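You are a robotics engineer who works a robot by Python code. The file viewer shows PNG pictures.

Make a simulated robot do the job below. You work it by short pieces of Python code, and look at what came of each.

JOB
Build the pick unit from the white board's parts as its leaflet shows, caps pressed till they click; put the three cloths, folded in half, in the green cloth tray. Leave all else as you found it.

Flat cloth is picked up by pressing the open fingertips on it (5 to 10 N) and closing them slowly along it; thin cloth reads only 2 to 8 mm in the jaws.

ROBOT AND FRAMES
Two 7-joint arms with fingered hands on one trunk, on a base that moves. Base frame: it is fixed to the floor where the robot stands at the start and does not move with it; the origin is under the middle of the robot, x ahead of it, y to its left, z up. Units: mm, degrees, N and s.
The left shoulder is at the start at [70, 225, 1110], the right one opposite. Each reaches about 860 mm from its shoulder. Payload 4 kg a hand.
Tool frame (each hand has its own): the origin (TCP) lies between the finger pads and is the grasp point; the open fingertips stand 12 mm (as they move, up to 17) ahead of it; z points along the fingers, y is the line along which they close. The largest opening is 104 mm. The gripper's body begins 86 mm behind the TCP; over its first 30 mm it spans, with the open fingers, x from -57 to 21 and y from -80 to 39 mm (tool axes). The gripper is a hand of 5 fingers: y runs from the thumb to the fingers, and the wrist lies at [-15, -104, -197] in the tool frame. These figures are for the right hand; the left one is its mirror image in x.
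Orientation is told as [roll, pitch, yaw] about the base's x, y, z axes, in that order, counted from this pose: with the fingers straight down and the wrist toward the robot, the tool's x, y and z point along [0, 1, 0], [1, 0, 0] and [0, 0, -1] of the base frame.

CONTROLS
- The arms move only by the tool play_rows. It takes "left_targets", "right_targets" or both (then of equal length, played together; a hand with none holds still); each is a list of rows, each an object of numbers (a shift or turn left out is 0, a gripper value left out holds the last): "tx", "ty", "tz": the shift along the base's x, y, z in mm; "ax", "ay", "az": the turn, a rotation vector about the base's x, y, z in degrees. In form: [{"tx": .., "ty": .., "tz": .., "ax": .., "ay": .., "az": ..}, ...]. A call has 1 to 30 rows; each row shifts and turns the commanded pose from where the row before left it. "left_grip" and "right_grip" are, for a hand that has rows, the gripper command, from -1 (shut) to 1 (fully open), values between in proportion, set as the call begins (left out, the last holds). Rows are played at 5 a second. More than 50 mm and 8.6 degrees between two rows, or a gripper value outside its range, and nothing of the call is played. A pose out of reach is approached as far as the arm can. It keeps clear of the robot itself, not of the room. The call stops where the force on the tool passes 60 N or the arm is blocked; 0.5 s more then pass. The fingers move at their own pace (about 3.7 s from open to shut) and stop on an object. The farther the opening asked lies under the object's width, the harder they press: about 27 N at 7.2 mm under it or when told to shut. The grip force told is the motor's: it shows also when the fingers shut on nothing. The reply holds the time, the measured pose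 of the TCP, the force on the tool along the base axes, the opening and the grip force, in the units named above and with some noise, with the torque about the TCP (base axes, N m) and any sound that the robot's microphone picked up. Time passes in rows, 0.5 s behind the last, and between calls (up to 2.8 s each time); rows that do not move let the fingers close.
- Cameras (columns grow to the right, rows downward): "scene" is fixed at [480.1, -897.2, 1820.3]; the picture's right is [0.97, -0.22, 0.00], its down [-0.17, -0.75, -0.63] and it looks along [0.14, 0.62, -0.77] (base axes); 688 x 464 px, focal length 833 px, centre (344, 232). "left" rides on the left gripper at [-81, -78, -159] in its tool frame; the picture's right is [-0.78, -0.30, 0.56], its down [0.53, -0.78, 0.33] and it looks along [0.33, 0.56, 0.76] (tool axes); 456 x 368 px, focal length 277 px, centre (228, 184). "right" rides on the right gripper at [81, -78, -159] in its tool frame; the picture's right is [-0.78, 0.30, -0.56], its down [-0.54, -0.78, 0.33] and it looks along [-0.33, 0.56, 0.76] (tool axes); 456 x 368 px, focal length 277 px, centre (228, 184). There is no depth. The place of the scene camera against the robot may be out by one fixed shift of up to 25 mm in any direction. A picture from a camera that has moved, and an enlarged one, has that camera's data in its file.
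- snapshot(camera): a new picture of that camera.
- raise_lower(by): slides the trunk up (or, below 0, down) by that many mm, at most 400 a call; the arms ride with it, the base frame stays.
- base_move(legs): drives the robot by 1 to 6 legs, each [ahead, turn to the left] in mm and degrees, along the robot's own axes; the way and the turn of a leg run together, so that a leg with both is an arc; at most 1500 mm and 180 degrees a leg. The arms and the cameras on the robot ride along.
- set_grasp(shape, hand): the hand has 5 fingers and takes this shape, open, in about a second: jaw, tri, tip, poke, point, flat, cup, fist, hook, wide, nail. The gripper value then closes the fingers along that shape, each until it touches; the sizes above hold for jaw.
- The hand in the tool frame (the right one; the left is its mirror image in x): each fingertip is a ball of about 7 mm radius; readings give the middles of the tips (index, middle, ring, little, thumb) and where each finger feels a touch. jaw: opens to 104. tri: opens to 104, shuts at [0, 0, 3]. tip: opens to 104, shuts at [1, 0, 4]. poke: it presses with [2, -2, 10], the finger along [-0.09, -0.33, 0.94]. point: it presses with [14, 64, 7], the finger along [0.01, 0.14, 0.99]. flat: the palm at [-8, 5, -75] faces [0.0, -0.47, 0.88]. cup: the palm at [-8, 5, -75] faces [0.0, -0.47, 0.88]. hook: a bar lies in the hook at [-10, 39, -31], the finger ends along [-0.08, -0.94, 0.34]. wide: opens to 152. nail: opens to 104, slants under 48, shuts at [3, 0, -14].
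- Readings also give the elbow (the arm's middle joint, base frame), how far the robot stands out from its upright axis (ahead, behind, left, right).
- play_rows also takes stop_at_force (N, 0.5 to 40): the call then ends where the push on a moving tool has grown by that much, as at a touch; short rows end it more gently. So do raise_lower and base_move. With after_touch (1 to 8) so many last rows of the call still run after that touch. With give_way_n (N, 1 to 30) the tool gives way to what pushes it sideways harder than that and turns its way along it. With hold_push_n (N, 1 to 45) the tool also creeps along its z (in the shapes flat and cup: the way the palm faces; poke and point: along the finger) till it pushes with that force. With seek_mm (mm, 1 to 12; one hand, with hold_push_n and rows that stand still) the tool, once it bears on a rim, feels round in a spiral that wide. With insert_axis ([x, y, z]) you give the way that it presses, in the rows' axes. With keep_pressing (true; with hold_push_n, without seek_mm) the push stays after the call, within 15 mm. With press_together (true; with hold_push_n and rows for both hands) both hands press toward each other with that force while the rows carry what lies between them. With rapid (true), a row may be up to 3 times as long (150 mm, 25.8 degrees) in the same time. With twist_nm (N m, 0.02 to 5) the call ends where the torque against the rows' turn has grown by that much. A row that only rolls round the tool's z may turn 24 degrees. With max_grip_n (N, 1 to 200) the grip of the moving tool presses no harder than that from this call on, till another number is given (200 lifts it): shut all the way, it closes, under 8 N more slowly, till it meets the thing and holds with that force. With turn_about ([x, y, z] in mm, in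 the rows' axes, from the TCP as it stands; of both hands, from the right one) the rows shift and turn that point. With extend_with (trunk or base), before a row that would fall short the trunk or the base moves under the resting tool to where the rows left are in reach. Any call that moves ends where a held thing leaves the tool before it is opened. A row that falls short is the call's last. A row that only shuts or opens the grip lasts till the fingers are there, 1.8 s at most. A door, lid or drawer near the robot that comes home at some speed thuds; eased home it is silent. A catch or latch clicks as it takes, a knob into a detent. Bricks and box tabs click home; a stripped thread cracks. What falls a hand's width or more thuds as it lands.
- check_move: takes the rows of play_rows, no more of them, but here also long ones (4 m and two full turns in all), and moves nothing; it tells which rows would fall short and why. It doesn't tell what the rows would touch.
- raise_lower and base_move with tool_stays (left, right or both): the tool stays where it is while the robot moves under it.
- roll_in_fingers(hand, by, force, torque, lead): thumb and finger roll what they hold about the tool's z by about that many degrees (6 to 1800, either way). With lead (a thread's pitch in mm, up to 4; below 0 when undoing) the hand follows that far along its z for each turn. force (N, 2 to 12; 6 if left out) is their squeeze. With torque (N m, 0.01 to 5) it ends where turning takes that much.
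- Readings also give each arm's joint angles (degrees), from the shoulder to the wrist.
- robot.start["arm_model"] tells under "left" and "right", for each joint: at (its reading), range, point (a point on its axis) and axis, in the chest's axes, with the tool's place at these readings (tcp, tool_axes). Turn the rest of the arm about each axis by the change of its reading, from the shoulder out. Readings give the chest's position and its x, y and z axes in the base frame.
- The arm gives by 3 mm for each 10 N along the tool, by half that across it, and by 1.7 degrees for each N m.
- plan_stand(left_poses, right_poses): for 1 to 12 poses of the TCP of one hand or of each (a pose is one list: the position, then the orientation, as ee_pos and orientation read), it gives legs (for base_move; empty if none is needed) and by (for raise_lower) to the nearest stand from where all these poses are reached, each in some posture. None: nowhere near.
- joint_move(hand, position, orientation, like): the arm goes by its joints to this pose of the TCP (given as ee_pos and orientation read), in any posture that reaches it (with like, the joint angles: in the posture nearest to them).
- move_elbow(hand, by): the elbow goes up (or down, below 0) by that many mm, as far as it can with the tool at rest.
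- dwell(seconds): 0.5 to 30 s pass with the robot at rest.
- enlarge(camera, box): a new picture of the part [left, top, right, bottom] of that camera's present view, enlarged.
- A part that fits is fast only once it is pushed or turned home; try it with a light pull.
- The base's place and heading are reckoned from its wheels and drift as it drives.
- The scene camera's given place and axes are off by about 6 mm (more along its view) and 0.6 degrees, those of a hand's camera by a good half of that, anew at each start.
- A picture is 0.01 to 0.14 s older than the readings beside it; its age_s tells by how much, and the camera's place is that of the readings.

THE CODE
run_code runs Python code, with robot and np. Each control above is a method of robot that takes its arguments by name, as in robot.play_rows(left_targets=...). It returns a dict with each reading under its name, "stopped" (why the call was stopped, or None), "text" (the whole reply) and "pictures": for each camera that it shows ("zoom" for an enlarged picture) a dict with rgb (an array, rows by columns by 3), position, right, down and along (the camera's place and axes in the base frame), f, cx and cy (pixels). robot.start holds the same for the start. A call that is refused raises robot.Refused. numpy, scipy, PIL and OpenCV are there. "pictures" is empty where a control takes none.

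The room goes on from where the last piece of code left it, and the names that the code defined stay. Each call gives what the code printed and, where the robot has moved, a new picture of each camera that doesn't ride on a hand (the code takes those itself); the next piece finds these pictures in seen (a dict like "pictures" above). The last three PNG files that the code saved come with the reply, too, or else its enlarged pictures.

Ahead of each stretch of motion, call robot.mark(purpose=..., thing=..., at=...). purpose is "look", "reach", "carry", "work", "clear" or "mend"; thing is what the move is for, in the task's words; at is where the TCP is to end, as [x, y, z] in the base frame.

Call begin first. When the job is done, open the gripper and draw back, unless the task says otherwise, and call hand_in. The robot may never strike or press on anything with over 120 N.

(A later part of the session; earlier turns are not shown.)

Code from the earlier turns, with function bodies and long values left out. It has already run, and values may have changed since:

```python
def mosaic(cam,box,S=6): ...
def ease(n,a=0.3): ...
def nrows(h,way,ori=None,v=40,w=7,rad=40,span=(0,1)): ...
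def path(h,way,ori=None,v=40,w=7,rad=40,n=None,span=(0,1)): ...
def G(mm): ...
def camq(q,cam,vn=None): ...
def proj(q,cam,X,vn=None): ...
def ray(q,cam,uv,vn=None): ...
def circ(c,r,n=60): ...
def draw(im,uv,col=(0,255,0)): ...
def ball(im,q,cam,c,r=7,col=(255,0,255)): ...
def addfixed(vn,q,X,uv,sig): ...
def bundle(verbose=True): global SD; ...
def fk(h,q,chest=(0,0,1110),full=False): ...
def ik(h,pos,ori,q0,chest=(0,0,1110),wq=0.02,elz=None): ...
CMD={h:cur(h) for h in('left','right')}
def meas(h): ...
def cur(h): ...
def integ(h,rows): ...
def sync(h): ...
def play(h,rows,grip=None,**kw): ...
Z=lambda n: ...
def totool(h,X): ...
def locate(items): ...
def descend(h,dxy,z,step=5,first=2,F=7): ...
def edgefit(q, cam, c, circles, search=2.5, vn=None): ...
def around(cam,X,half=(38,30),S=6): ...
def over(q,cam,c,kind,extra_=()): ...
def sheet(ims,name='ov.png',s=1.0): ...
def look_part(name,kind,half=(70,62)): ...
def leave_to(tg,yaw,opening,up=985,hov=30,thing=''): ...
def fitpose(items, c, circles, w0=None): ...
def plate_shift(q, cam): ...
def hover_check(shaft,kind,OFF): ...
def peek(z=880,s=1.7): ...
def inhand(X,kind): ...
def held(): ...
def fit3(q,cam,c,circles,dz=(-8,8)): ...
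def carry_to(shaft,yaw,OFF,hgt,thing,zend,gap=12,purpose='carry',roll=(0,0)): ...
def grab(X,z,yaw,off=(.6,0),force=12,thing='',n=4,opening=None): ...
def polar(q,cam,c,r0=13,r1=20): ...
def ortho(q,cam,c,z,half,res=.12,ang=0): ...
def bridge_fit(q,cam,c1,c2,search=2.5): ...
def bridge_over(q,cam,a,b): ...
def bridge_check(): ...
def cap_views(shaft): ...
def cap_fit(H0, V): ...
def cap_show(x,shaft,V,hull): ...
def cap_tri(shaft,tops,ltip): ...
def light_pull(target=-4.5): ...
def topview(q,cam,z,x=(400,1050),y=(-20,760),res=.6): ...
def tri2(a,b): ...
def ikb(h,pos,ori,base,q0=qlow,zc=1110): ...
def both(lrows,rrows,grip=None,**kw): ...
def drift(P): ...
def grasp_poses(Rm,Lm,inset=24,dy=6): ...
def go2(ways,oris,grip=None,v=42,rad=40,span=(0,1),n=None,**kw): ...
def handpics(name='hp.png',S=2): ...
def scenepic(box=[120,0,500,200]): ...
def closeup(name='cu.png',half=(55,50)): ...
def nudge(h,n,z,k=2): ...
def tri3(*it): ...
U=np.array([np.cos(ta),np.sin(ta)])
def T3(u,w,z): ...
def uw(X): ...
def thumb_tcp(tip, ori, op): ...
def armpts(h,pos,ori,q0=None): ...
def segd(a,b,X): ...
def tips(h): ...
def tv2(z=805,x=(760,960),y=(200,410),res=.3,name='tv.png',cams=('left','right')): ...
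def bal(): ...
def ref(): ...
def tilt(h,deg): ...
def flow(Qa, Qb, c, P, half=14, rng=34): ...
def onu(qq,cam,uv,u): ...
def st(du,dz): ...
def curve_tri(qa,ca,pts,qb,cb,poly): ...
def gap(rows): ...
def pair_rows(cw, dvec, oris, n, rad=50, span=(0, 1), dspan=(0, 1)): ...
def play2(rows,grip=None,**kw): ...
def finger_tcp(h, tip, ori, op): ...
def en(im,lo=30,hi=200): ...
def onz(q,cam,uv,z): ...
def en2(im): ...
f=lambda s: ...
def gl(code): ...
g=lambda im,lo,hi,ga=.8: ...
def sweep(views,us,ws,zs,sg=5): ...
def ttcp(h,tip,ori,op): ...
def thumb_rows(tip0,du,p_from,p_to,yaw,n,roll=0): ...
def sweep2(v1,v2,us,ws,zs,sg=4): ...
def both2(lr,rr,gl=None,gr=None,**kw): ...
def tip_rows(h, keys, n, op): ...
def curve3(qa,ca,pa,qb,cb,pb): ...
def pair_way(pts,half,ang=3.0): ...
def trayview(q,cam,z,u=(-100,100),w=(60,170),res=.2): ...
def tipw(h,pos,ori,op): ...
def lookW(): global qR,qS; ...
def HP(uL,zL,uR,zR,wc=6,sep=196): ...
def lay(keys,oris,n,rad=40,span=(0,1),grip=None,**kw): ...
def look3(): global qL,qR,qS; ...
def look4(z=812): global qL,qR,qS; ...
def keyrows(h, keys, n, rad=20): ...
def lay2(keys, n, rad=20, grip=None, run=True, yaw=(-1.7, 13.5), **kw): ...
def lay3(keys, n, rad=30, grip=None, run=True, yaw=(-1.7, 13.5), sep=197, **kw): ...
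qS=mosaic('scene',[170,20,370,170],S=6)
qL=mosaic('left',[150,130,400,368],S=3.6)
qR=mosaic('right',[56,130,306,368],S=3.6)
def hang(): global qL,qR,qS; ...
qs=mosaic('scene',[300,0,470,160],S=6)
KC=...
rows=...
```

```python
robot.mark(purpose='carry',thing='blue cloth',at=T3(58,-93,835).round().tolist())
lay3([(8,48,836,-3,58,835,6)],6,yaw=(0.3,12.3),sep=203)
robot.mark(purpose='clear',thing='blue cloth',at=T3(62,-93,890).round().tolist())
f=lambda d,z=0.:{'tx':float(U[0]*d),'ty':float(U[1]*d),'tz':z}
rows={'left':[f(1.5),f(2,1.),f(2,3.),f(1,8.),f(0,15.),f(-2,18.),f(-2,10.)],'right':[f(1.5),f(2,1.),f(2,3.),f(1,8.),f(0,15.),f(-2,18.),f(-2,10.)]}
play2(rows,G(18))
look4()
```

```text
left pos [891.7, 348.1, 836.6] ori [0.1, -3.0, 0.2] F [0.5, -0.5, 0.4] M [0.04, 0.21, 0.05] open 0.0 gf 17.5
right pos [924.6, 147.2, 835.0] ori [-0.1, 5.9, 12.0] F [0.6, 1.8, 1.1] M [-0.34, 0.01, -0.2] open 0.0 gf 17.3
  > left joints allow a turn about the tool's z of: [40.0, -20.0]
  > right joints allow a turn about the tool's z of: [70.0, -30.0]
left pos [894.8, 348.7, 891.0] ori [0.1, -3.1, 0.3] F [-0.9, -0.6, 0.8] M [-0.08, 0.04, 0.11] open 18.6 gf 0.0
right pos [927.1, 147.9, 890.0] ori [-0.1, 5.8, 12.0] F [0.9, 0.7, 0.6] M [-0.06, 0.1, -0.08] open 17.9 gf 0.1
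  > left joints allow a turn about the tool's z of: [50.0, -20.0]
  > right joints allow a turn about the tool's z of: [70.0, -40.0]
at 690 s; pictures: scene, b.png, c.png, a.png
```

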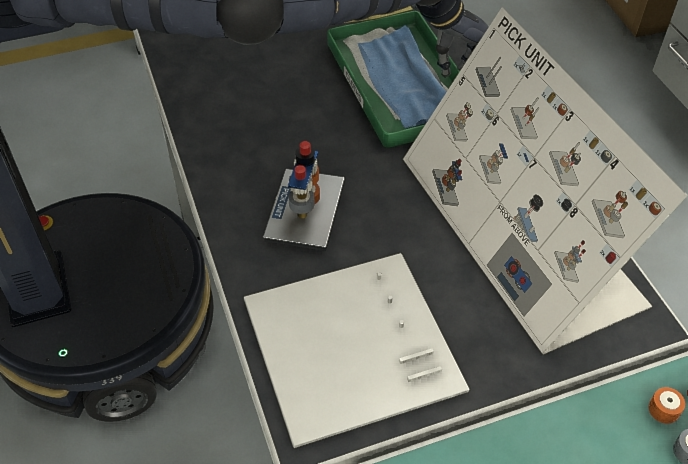

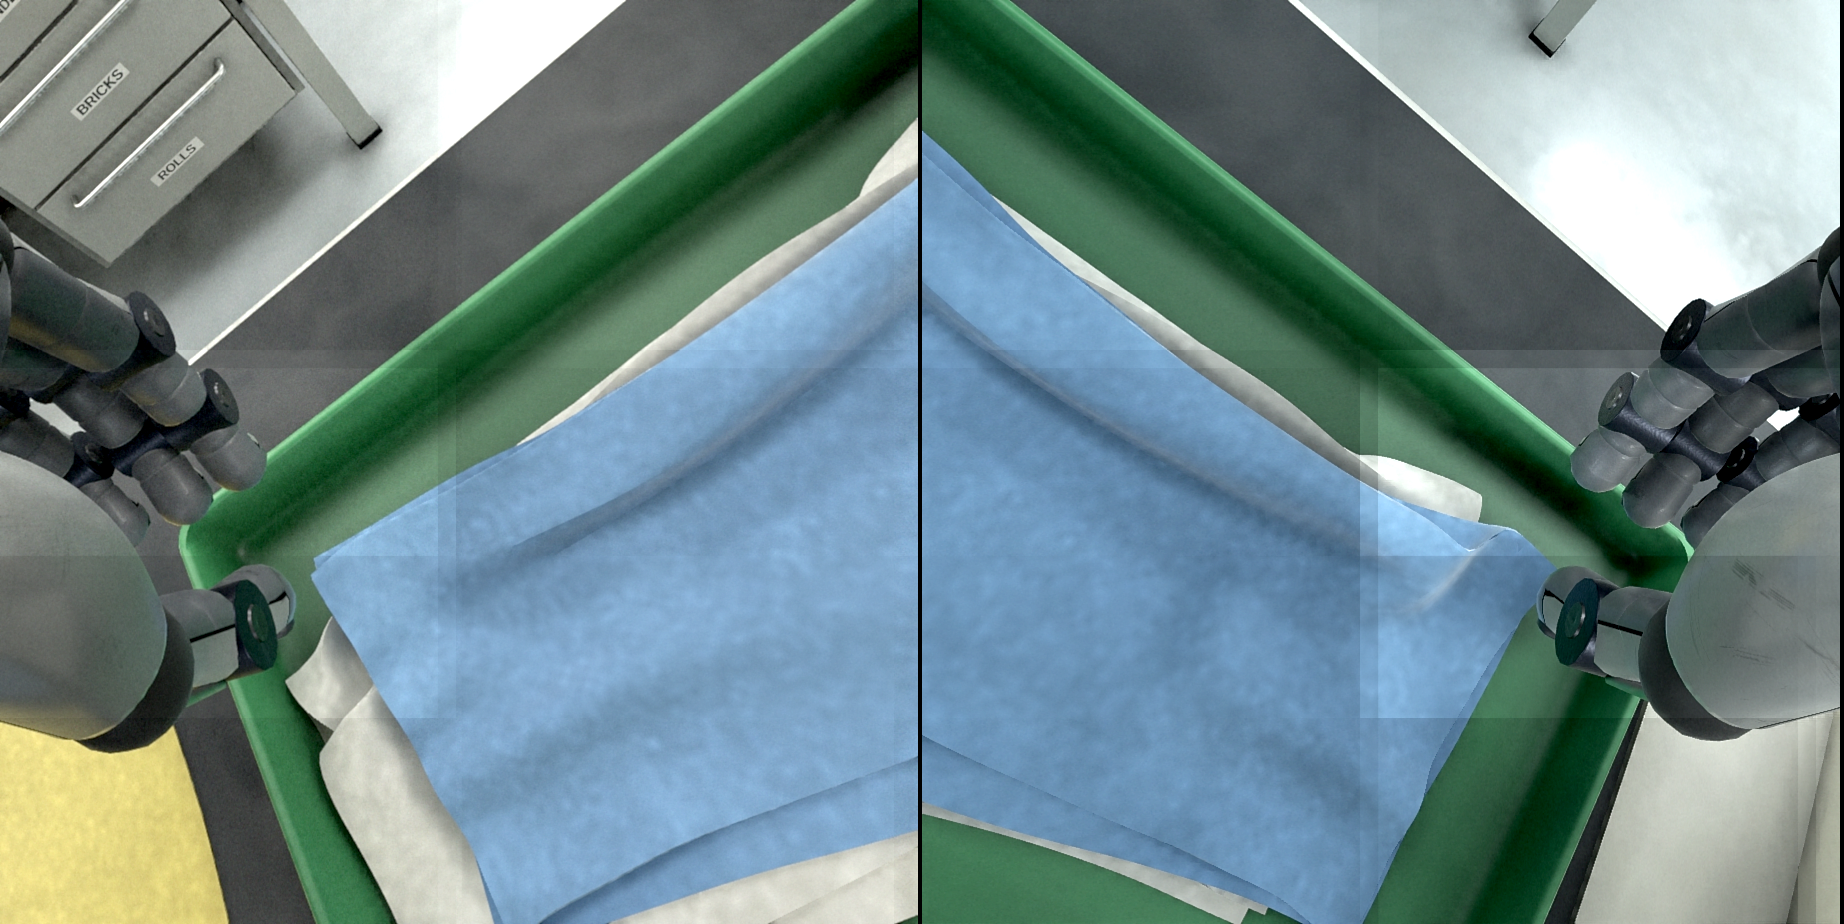

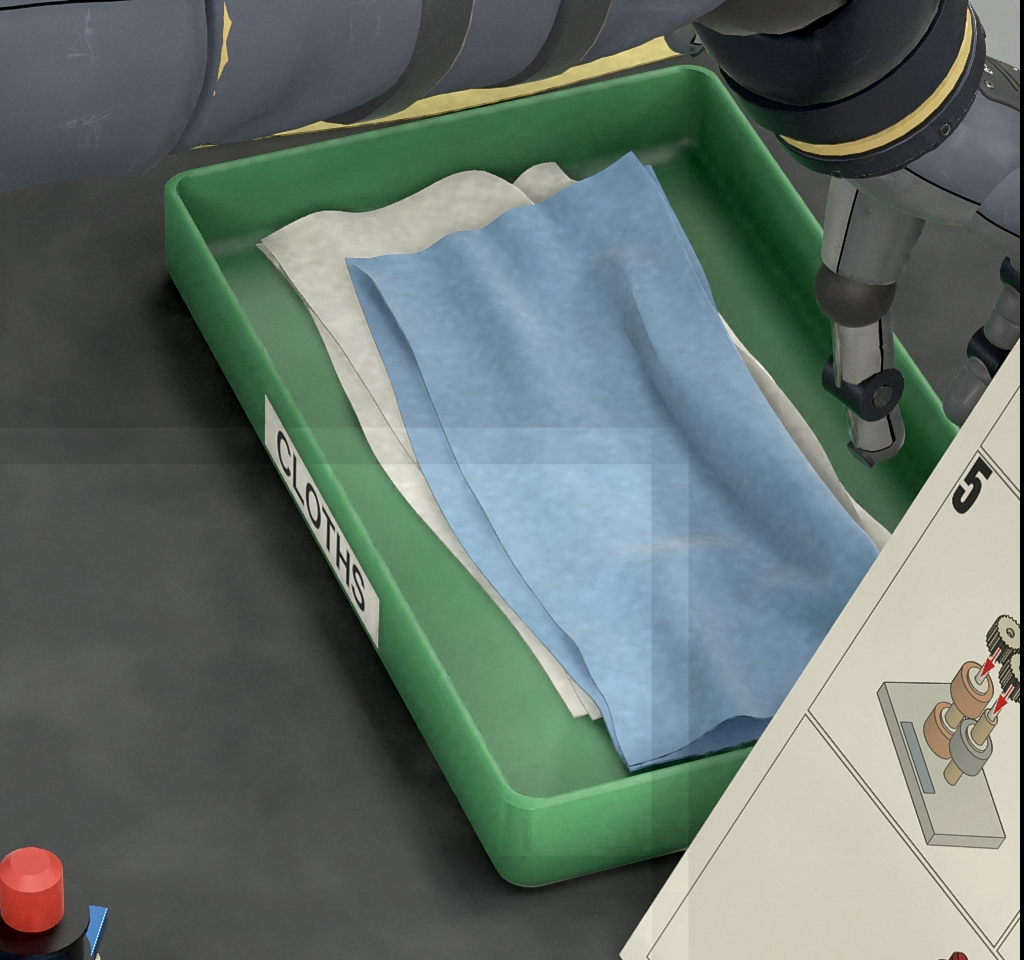

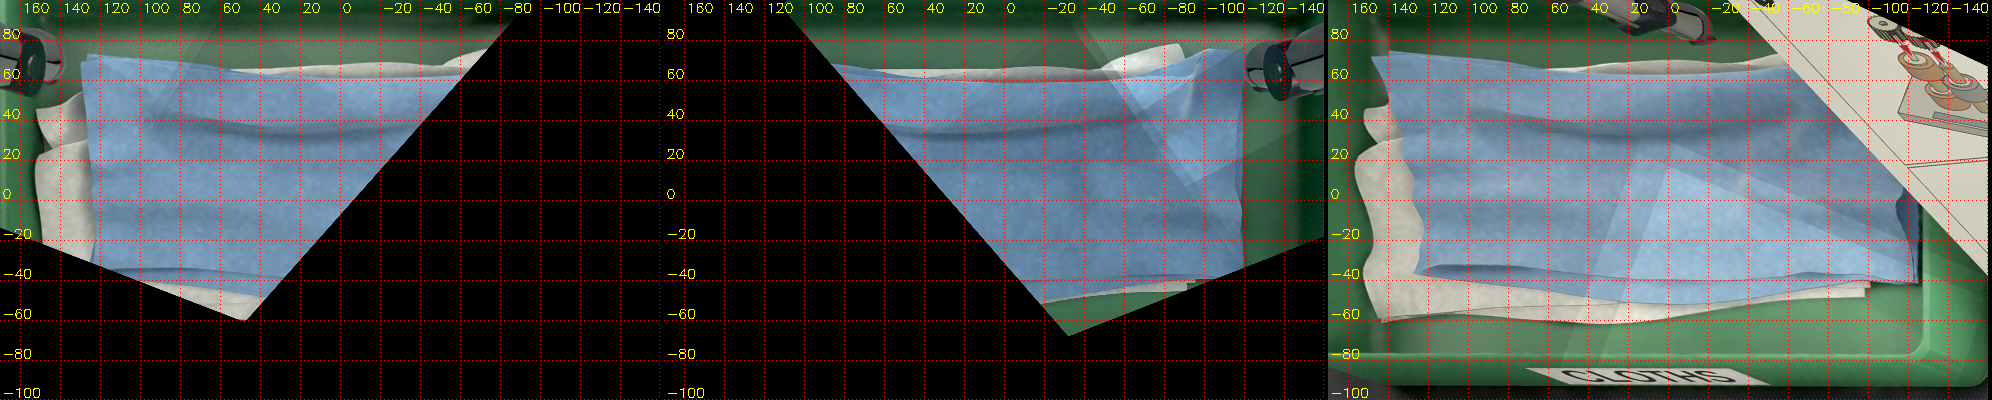

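```python
GP,ang=grasp_poses([850.5,435],[830,688],inset=23,dy=6);print(GP,ang)
ways={'right':[[890,300,905],np.r_[GP['right'][0]+[3,-10],895],np.r_[GP['right'][0],848]],'left':[[865,505,905],np.r_[GP['left'][0]+[3,-10],895],np.r_[GP['left'][0],848]]}
oris={h:[0,0,GP[h][1]] for h in GP}
robot.mark(purpose='reach',thing='yellow cloth',at=np.r_[GP['right'][0],812].round().tolist())
go2(ways,oris,G(46),v=40,span=(0,.8))
qL=mosaic('left',[100,0,456,368],S=3);qR=mosaic('right',[0,0,356,368],S=3)
sheet([g(topview(q,c,803.7,x=(690,1000),y=(410,720),res=.35),10,200) for q,c in((qL,'left'),(qR,'right'))],'a.png')
for h in GP: print(tips(h)[[0,1,4]].tolist())
```

```text
{'right': (array([848.64, 457.92]), np.float64(10.632423056541313)), 'left': (array([831.86, 665.08]), np.float64(-1.3675769434586869))} 4.632423056541313
left pos [831.5, 665.8, 847.7] ori [0.1, 0.0, -1.2] F [0.2, -1.8, 0.7] M [0.21, 0.06, 0.25] open 46.0 gf 0.1
right pos [848.7, 457.9, 847.9] ori [0.0, 0.1, 10.9] F [1.9, 0.8, 0.7] M [-0.05, 0.34, 0.0] open 44.5 gf 0.1
  > left joints allow a turn about the tool's z of: [70.0, -100.0]
  > right joints allow a turn about the tool's z of: [50.0, -70.0]
[[876.6, 469.2, 844.1], [880.1, 452.4, 843.3], [818.0, 452.2, 845.5]]
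[[861.7, 659.1, 844.0], [861.5, 675.7, 843.4], [800.9, 666.4, 844.2]]
at 693 s; pictures: scene, a.png
```

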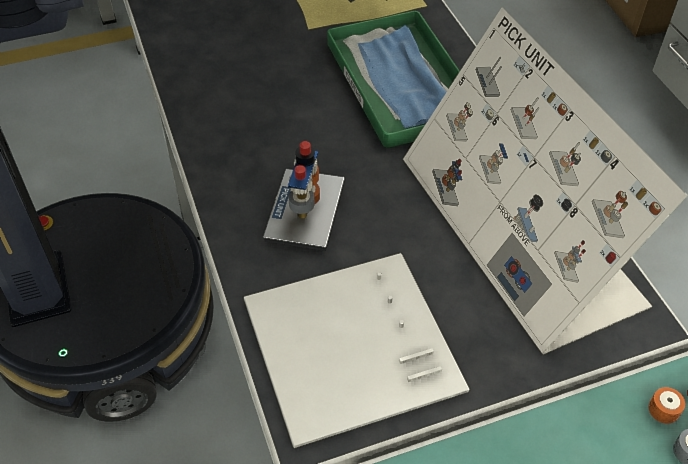

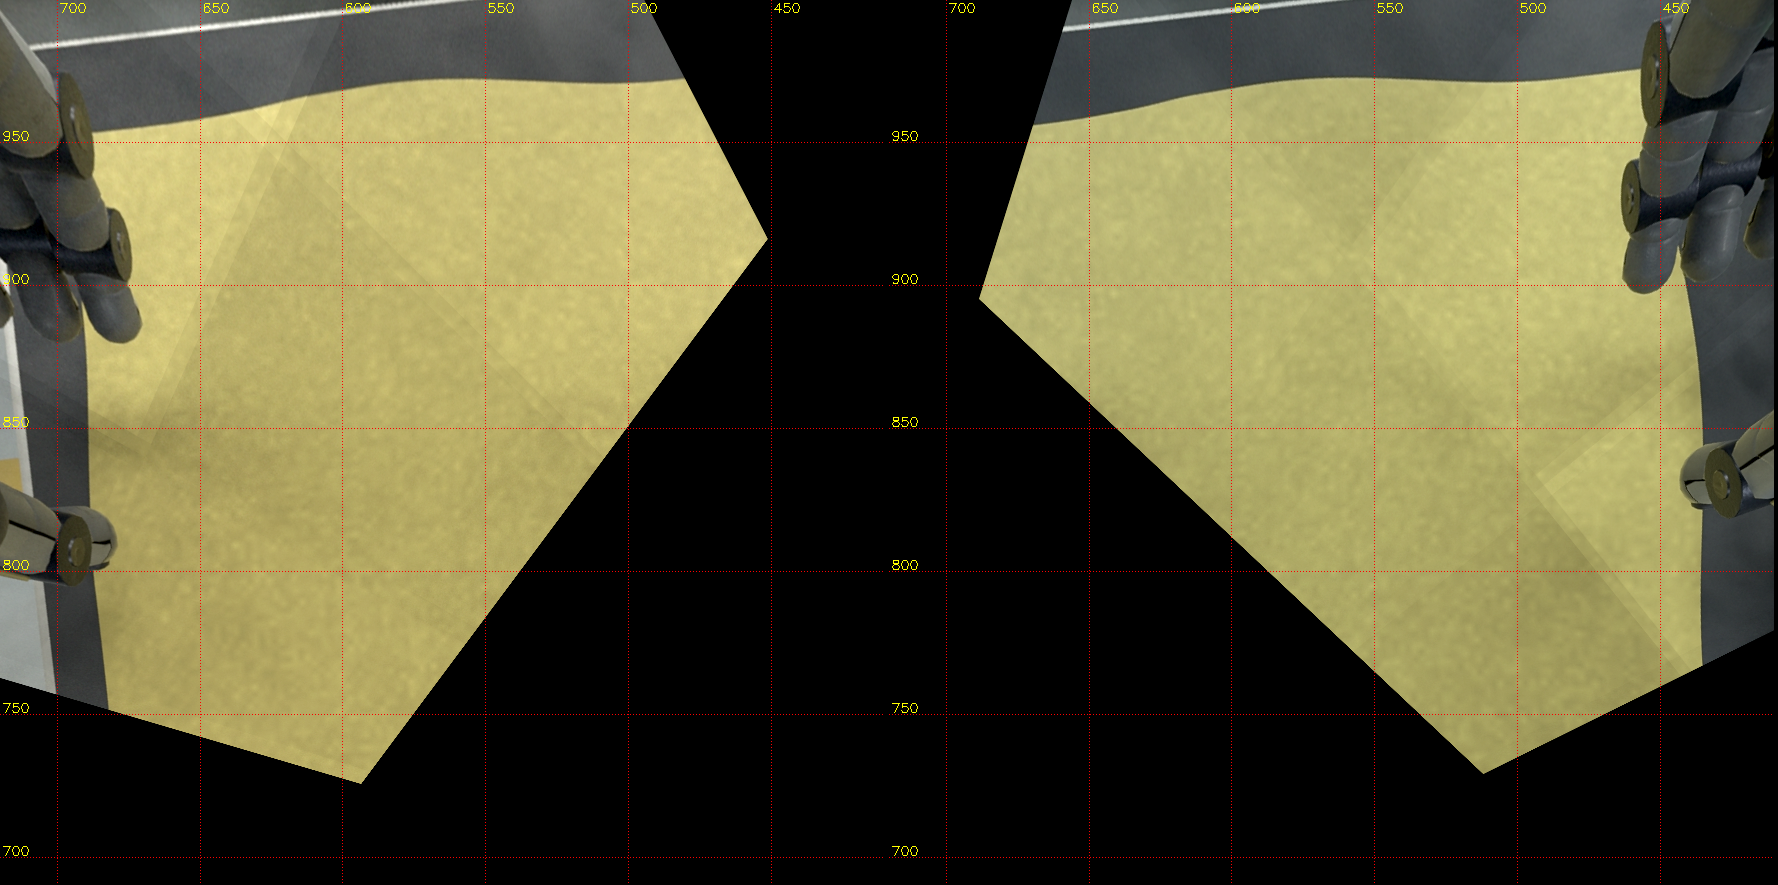

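```python
GP={'right':(np.array([849.5,458.5]),10.6),'left':(np.array([830.0,665.]),-1.4)}
rows={h:path(h,[np.r_[GP[h][0],828],np.r_[GP[h][0],815]],[0,0,GP[h][1]],n=4,rad=8) for h in GP}
play2(rows)
robot.mark(purpose='work',thing='yellow cloth',at=np.r_[GP['right'][0],812].round().tolist())
r=both(Z(5),Z(5),hold_push_n=8)
for h in GP: print(tips(h)[[0,1,4]].tolist())
rows={h:[dict(tz=-.08,**tilt(h,-.04)) for _ in range(9)] for h in GP}
r=both(rows['left'],rows['right'],-1,max_grip_n=18)
for h in GP: print(tips(h)[[0,1,4]].tolist())
qL=mosaic('left',[150,130,400,368],S=3.6);qR=mosaic('right',[56,130,306,368],S=3.6)
sheet([g(qL['rgb'],10,200),g(qR['rgb'],10,200)],'b.png')
```

```text
left pos [830.6, 664.2, 815.3] ori [0.0, 0.0, -1.7] F [0.8, -0.3, 1.2] M [0.06, 0.4, 0.2] open 46.0 gf 0.0
right pos [849.0, 458.4, 815.2] ori [0.0, 0.2, 10.4] F [1.0, 1.5, 1.5] M [-0.23, 0.17, -0.15] open 44.5 gf 0.1
  > left joints allow a turn about the tool's z of: [60.0, -100.0]
  > right joints allow a turn about the tool's z of: [40.0, -30.0]
left pos [830.8, 664.8, 812.0] ori [0.1, -0.4, -1.6] F [0.3, -0.8, 6.0] M [0.19, 0.23, 0.33] open 47.1 gf 0.0
right pos [849.6, 458.4, 812.2] ori [0.0, 0.0, 10.4] F [1.1, 2.0, 7.2] M [-0.3, -0.01, -0.12] open 45.6 gf 0.1
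  > left_mean force: [0.65, -1.03, 3.64]
  > left_touch: [-, -, -, -, [-4.1, -35.2, 11.9]]
  > right_mean force: [0.96, 2.09, 4.64]
  > left joints allow a turn about the tool's z of: [60.0, -100.0]
  > right joints allow a turn about the tool's z of: [40.0, -30.0]
[[877.6, 469.4, 808.5], [881.0, 452.7, 807.7], [818.9, 453.0, 809.7]]
[[860.9, 657.9, 808.5], [860.9, 674.5, 807.9], [798.3, 664.8, 809.1]]
STOPPED: stopped in row 3 (left hand): the held thing left the tool; the commanded pose is now the measured one
left pos [832.7, 664.2, 813.1] ori [-0.1, -0.7, -1.7] F [1.7, -0.5, 2.8] M [0.06, 0.3, 0.13] open 0.0 gf 0.0
right pos [850.0, 458.7, 811.5] ori [0.1, -0.3, 10.6] F [-0.2, 2.4, 2.7] M [-0.29, -0.06, -0.19] open 0.8 gf 17.5
  > left joints allow a turn about the tool's z of: [60.0, -100.0]
  > right joints allow a turn about the tool's z of: [40.0, -30.0]
  > stopped in row 3 (left hand): the held thing left the tool; the commanded pose is now the measured one
[[860.9, 465.6, 809.0], [846.3, 447.2, 811.0], [855.6, 461.0, 815.1]]
[[837.0, 657.7, 808.2], [842.9, 674.4, 807.9], [830.1, 665.9, 808.8]]
at 700 s; pictures: scene, b.png
```

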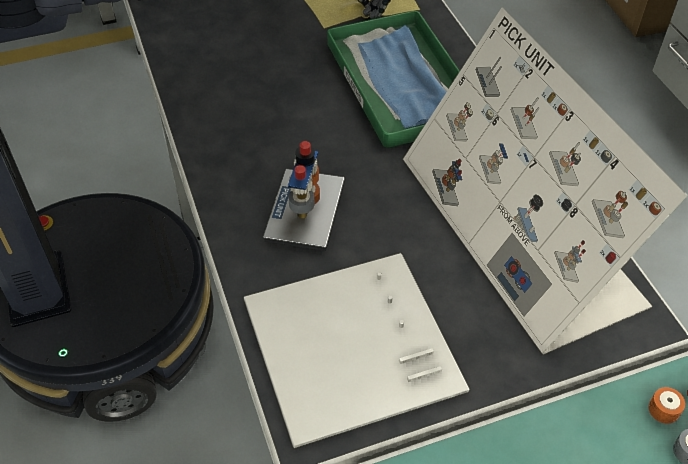

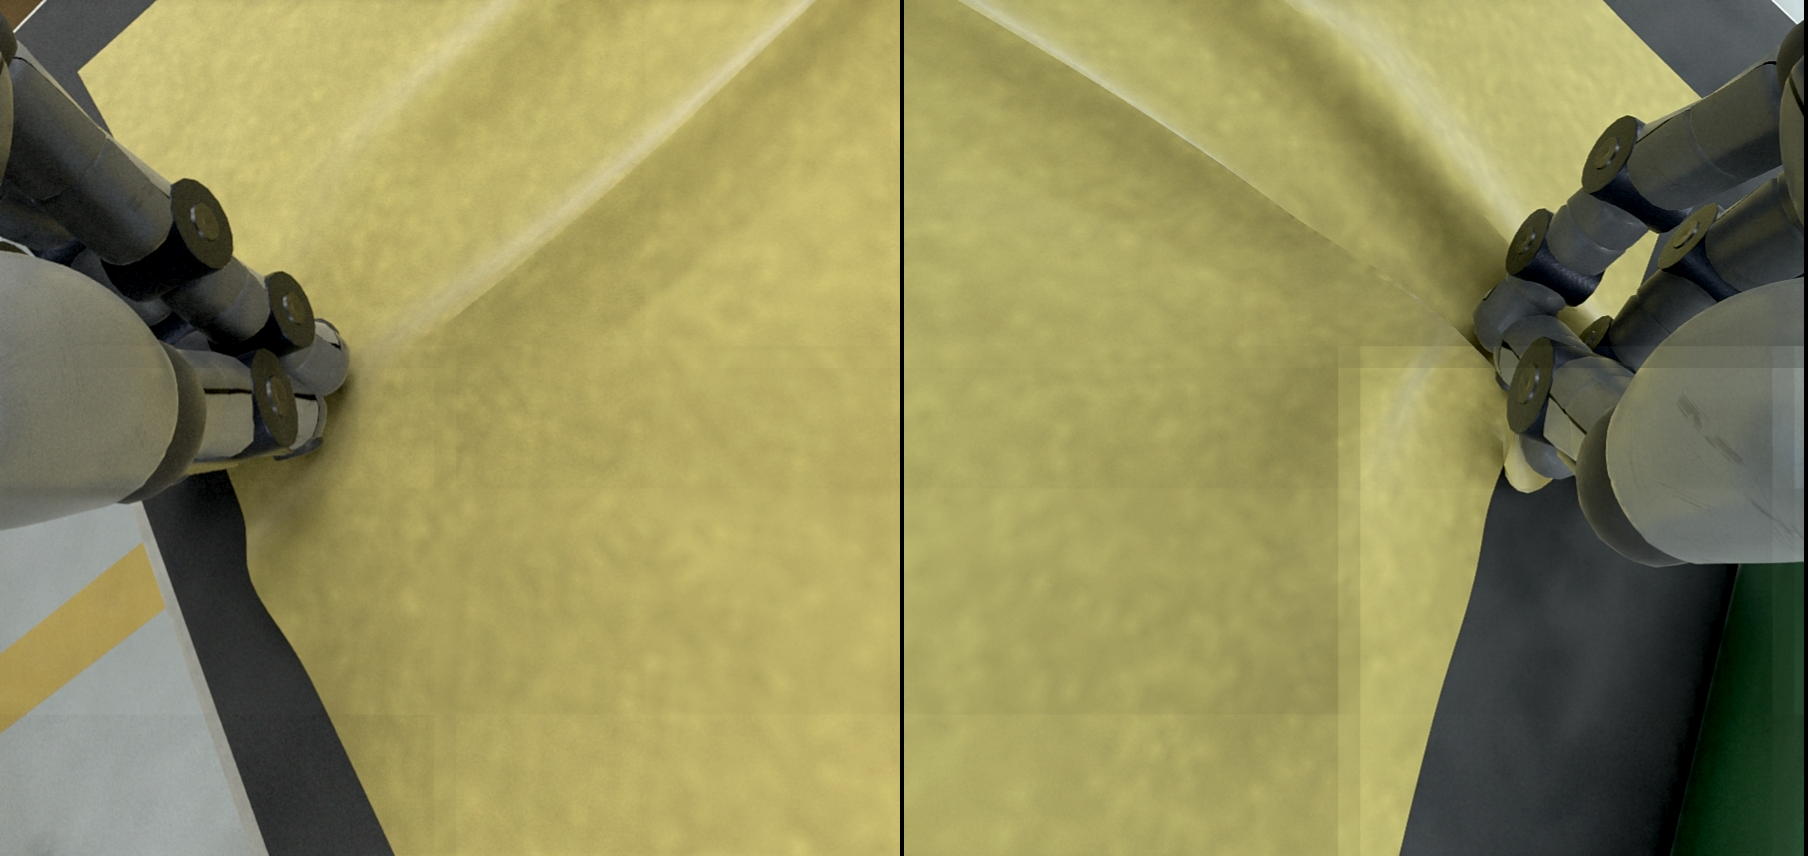

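```python
robot.mark(purpose='mend',thing='yellow cloth',at=[831,664,830])
CMD['left']=meas('left')
play('left',[{'tz':5.},{'tz':8.}])
play('left',[{'tz':4.},{'tz':2.}]+Z(1),G(46))
qL=mosaic('left',[0,0,456,368],S=3);qR=mosaic('right',[0,0,456,368],S=3);qS=mosaic('scene',[280,0,440,50],S=6)
sheet([g(topview(q,c,803.7,x=(690,1000),y=(410,720),res=.35),10,200) for q,c in((qL,'left'),(qR,'right'))],'a.png')
sheet([g(qL['rgb'],10,200),g(qR['rgb'],10,200)],'b.png',.68)
print(tips('left')[[0,1,4]].tolist(),tips('right')[[0,1,4]].tolist())
print(onz(qS,'scene',((297.5-280)*6,0),803.7))
sheet([g(qS['rgb'],10,200)],'c.png')
```

```text
left pos [831.3, 665.2, 824.3] ori [-0.1, -0.4, -1.6] F [0.2, -1.7, -0.2] M [0.23, -0.01, 0.16] open 0.0 gf 17.4
  > left joints allow a turn about the tool's z of: [60.0, -100.0]
left pos [831.4, 664.9, 830.4] ori [-0.1, -0.4, -1.7] F [0.3, -1.3, 0.2] M [0.12, 0.16, 0.09] open 43.7 gf 0.0
  > left joints allow a turn about the tool's z of: [70.0, -100.0]
[[861.4, 657.7, 826.4], [860.6, 675.1, 826.4], [800.7, 666.9, 826.7]] [[861.9, 466.2, 808.3], [846.8, 447.2, 811.0], [856.2, 460.9, 815.1]]
[723.44 532.2  803.7 ]
at 702 s; pictures: scene, a.png, b.png, c.png
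```

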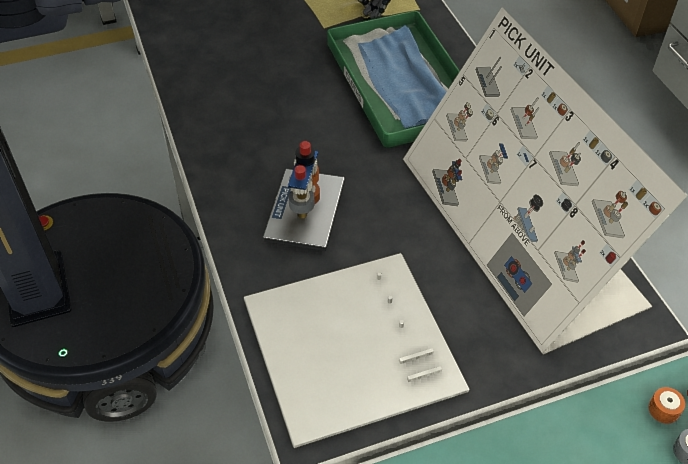

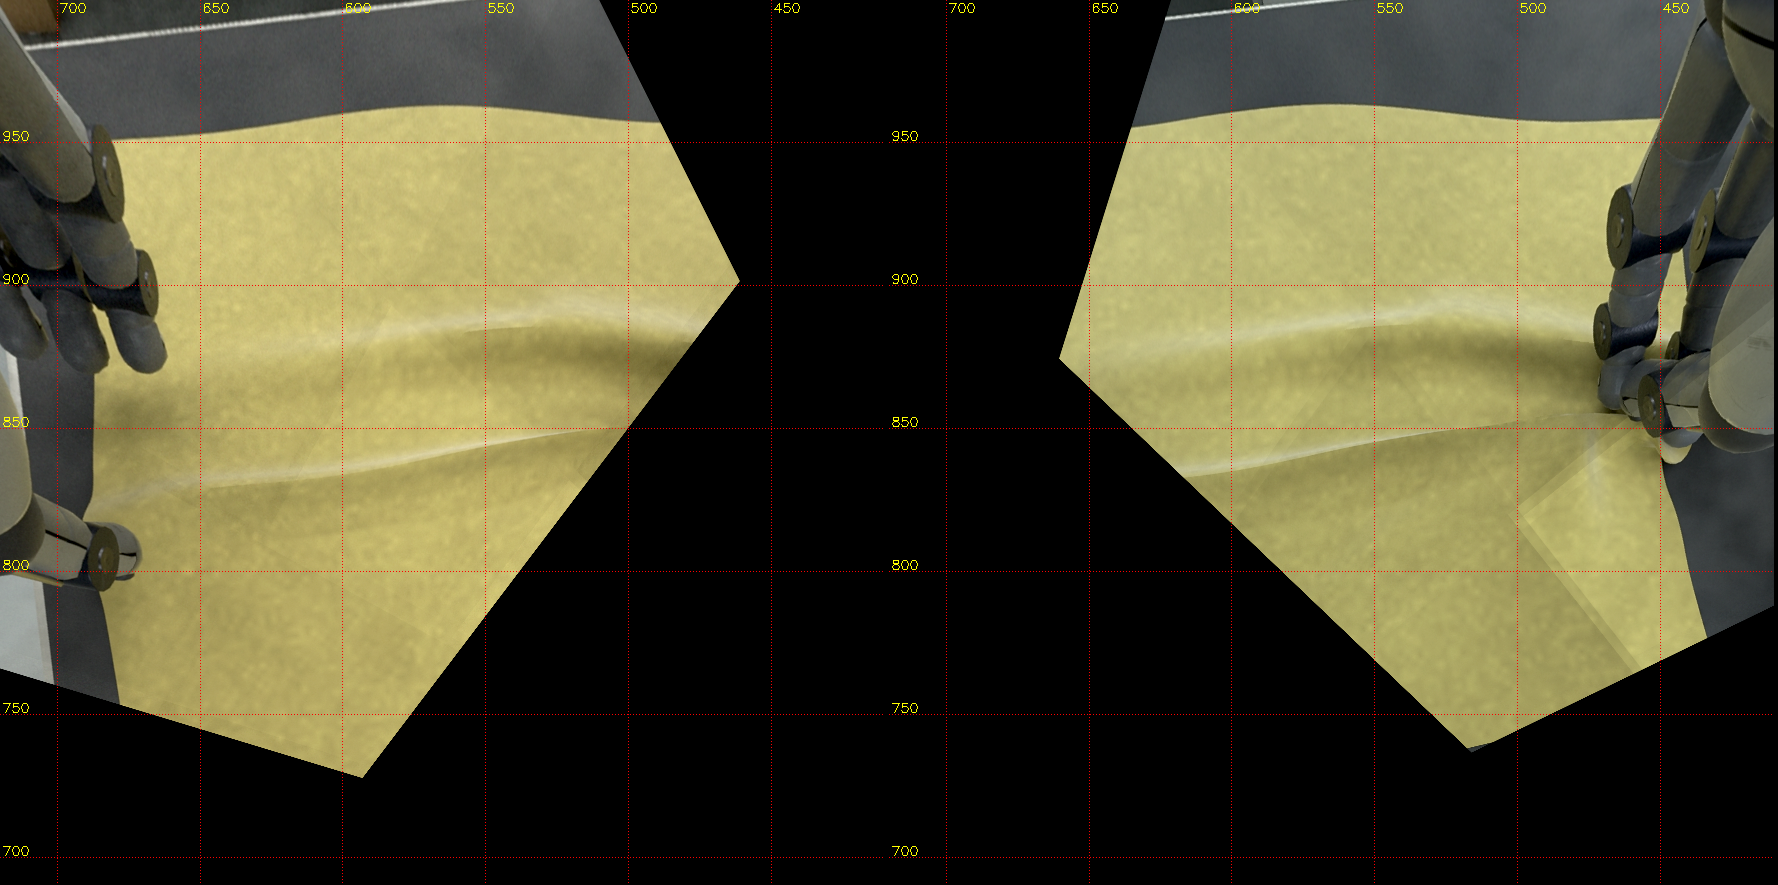

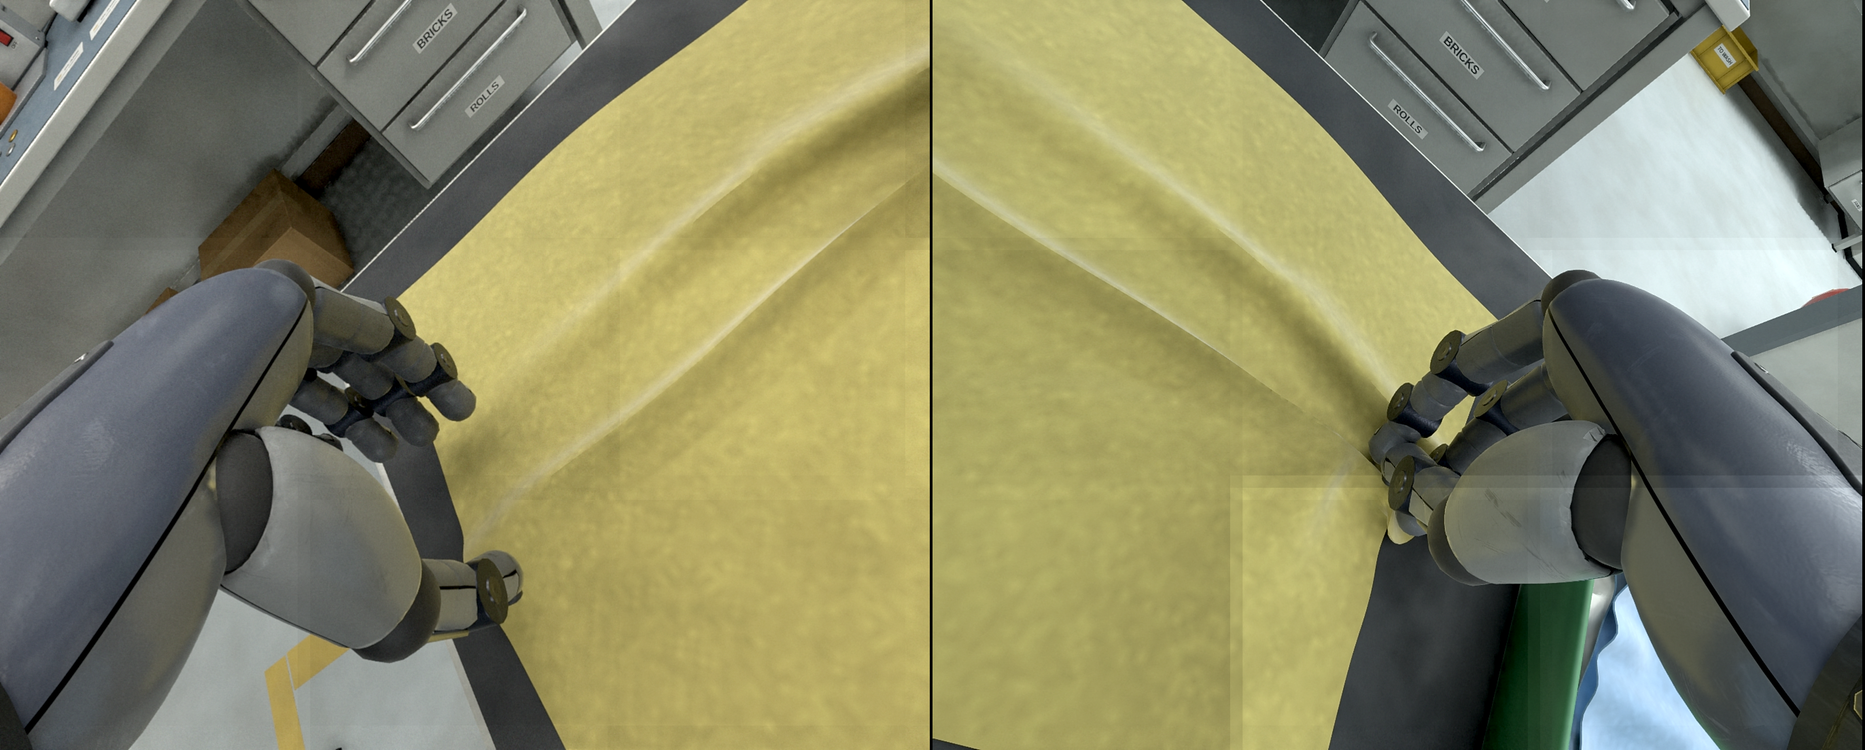

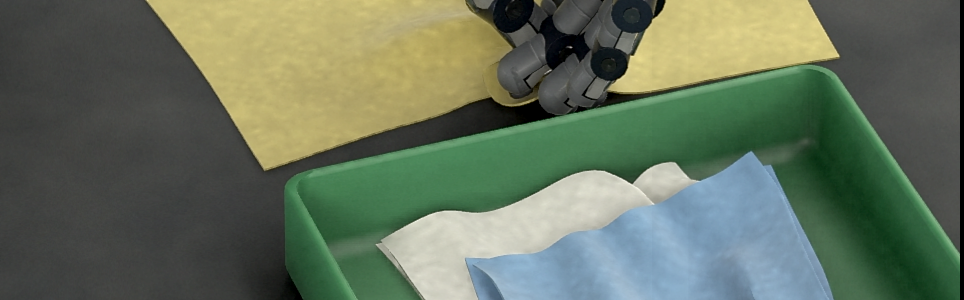

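```python
GP['left']=(np.array([828.5,663.5]),-1.4)
play('left',path('left',[np.r_[GP['left'][0],821],np.r_[GP['left'][0],814.5]],[0,.35,-1.4],n=3,rad=4))
robot.mark(purpose='work',thing='yellow cloth',at=[828,663,812])
r=play('left',Z(6),hold_push_n=9)
print(tips('left')[[0,1,4]].tolist())
```

```text
left pos [828.7, 663.2, 814.2] ori [0.1, 0.4, -1.4] F [0.0, -1.2, 0.9] M [0.32, 0.24, 0.22] open 43.7 gf 0.1
  > left joints allow a turn about the tool's z of: [70.0, -100.0]
left pos [829.4, 663.3, 812.1] ori [0.0, -0.2, -1.3] F [-0.3, -0.6, 9.9] M [0.38, 0.38, 0.18] open 46.4 gf 0.1
  > left_mean force: [-0.18, -1.25, 6.5]
  > right_mean force: [0.74, 2.07, 1.72]
  > left joints allow a turn about the tool's z of: [60.0, -100.0]
[[859.5, 656.3, 808.0], [859.7, 673.7, 807.5], [798.4, 664.6, 809.9]]
at 704 s; pictures: scene
```

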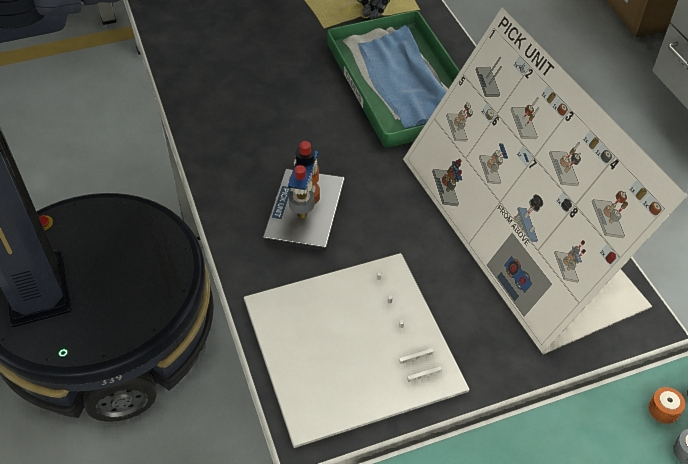

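```python
r=play('left',[dict(tz=-.11,**tilt('left',-.05)) for _ in range(9)],-1,max_grip_n=18)
print(tips('left')[[0,1,4]].tolist())
qL=mosaic('left',[150,130,400,368],S=3.6);qR=mosaic('right',[56,130,306,368],S=3.6)
sheet([g(qL['rgb'],10,200),g(qR['rgb'],10,200)],'b.png')
```

```text
left pos [829.9, 661.8, 811.9] ori [-0.2, -0.4, -1.3] F [0.6, -2.1, 9.0] M [0.29, 0.33, 0.17] open 1.9 gf 18.4
  > left joints allow a turn about the tool's z of: [60.0, -100.0]
[[839.0, 654.9, 809.1], [831.2, 673.5, 808.1], [828.7, 659.8, 813.4]]
at 709 s; pictures: scene, b.png
```

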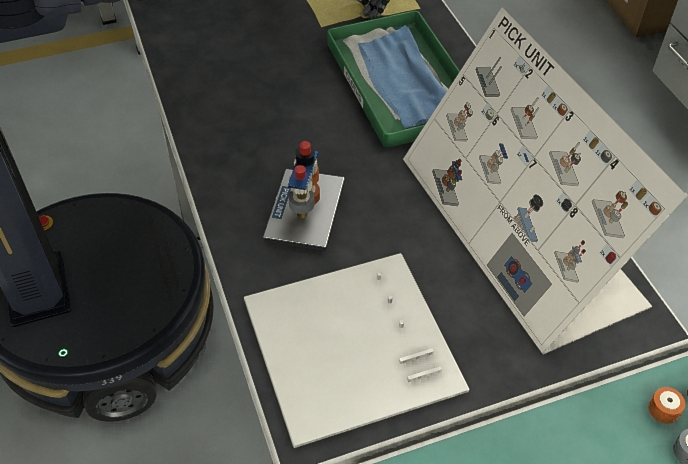

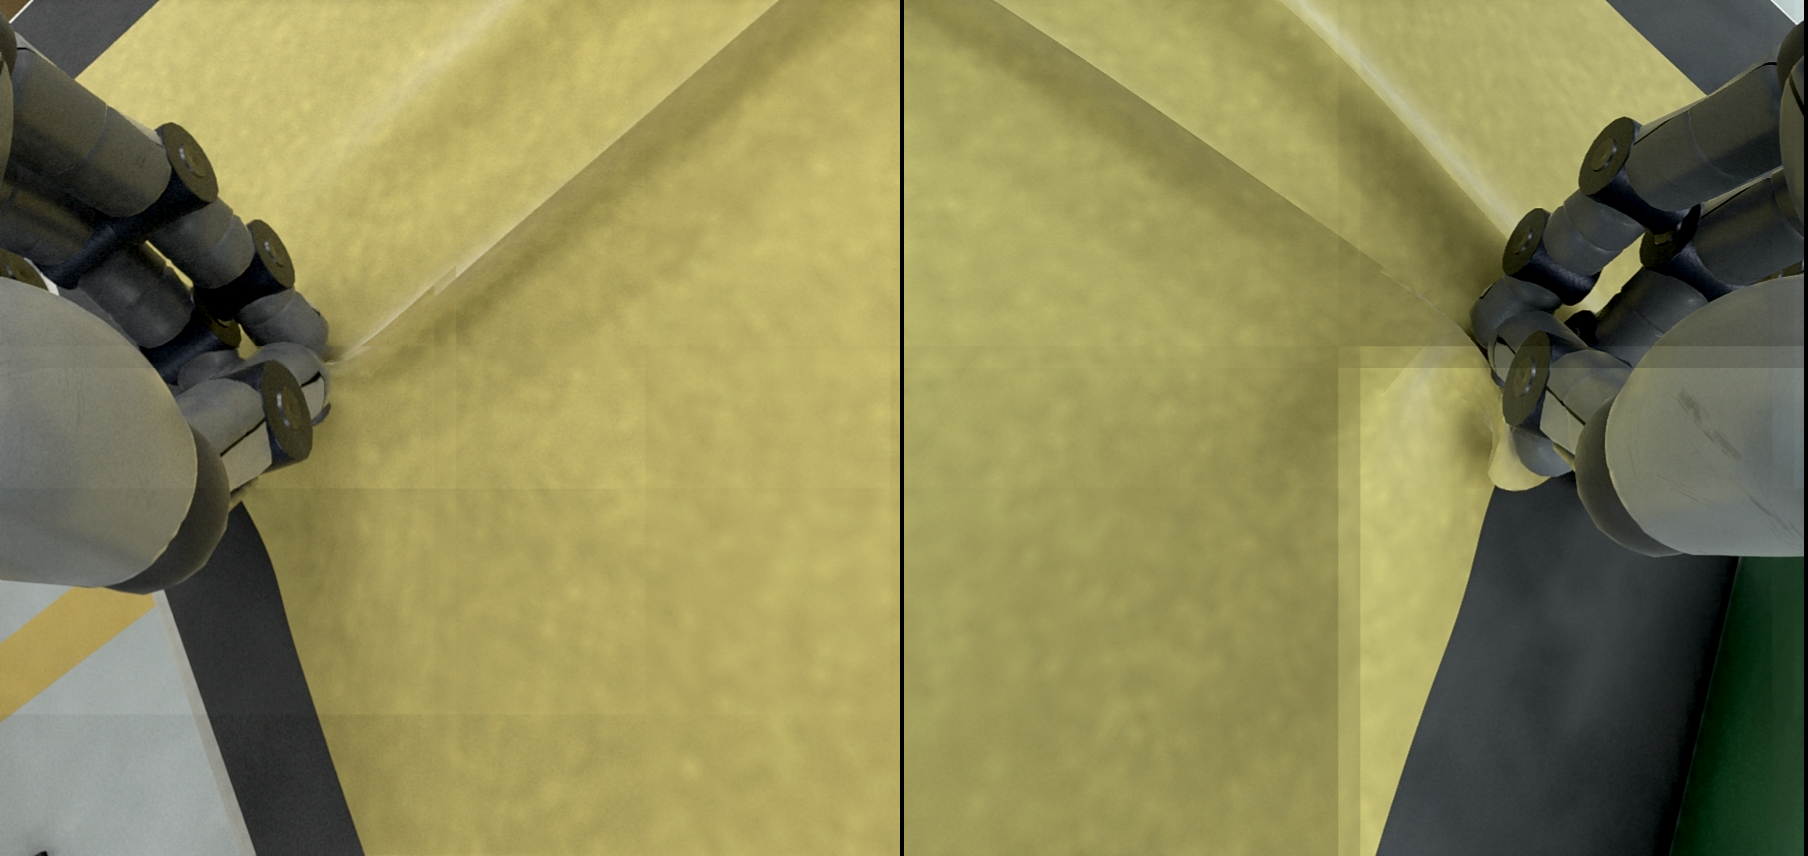

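```python
robot.mark(purpose='carry',thing='yellow cloth',at=T3(-190,-93,975).round().tolist())
for h in GP: CMD[h]=meas(h)
rows=[{'tz':2.},{'tz':3.},{'tz':5.},{'tz':8.},{'tz':8.}]
r=both(rows,rows)
for h in GP: print(tips(h)[[0,1,4]].tolist())
qL=mosaic('left',[150,130,400,368],S=3.6);qR=mosaic('right',[56,130,306,368],S=3.6)
sheet([g(qL['rgb'],10,200),g(qR['rgb'],10,200)],'b.png')
```

```text
STOPPED: stopped in row 5 (left hand): the held thing left the tool; the commanded pose is now the measured one
left pos [828.5, 663.7, 832.3] ori [0.0, -0.1, -1.3] F [0.8, -2.7, -0.2] M [0.48, 0.22, 0.22] open 0.0 gf 18.3
right pos [850.6, 458.9, 837.3] ori [0.0, -0.3, 10.6] F [0.2, 2.5, 0.8] M [-0.16, -0.02, -0.37] open 0.4 gf 3.6
  > left joints allow a turn about the tool's z of: [70.0, -100.0]
  > right joints allow a turn about the tool's z of: [40.0, -70.0]
  > stopped in row 5 (left hand): the held thing left the tool; the commanded pose is now the measured one
[[862.6, 468.4, 833.4], [848.7, 448.1, 836.8], [856.8, 462.2, 839.3]]
[[836.7, 659.7, 828.0], [822.1, 674.6, 831.8], [832.3, 663.5, 832.5]]
at 710 s; pictures: scene, b.png
```

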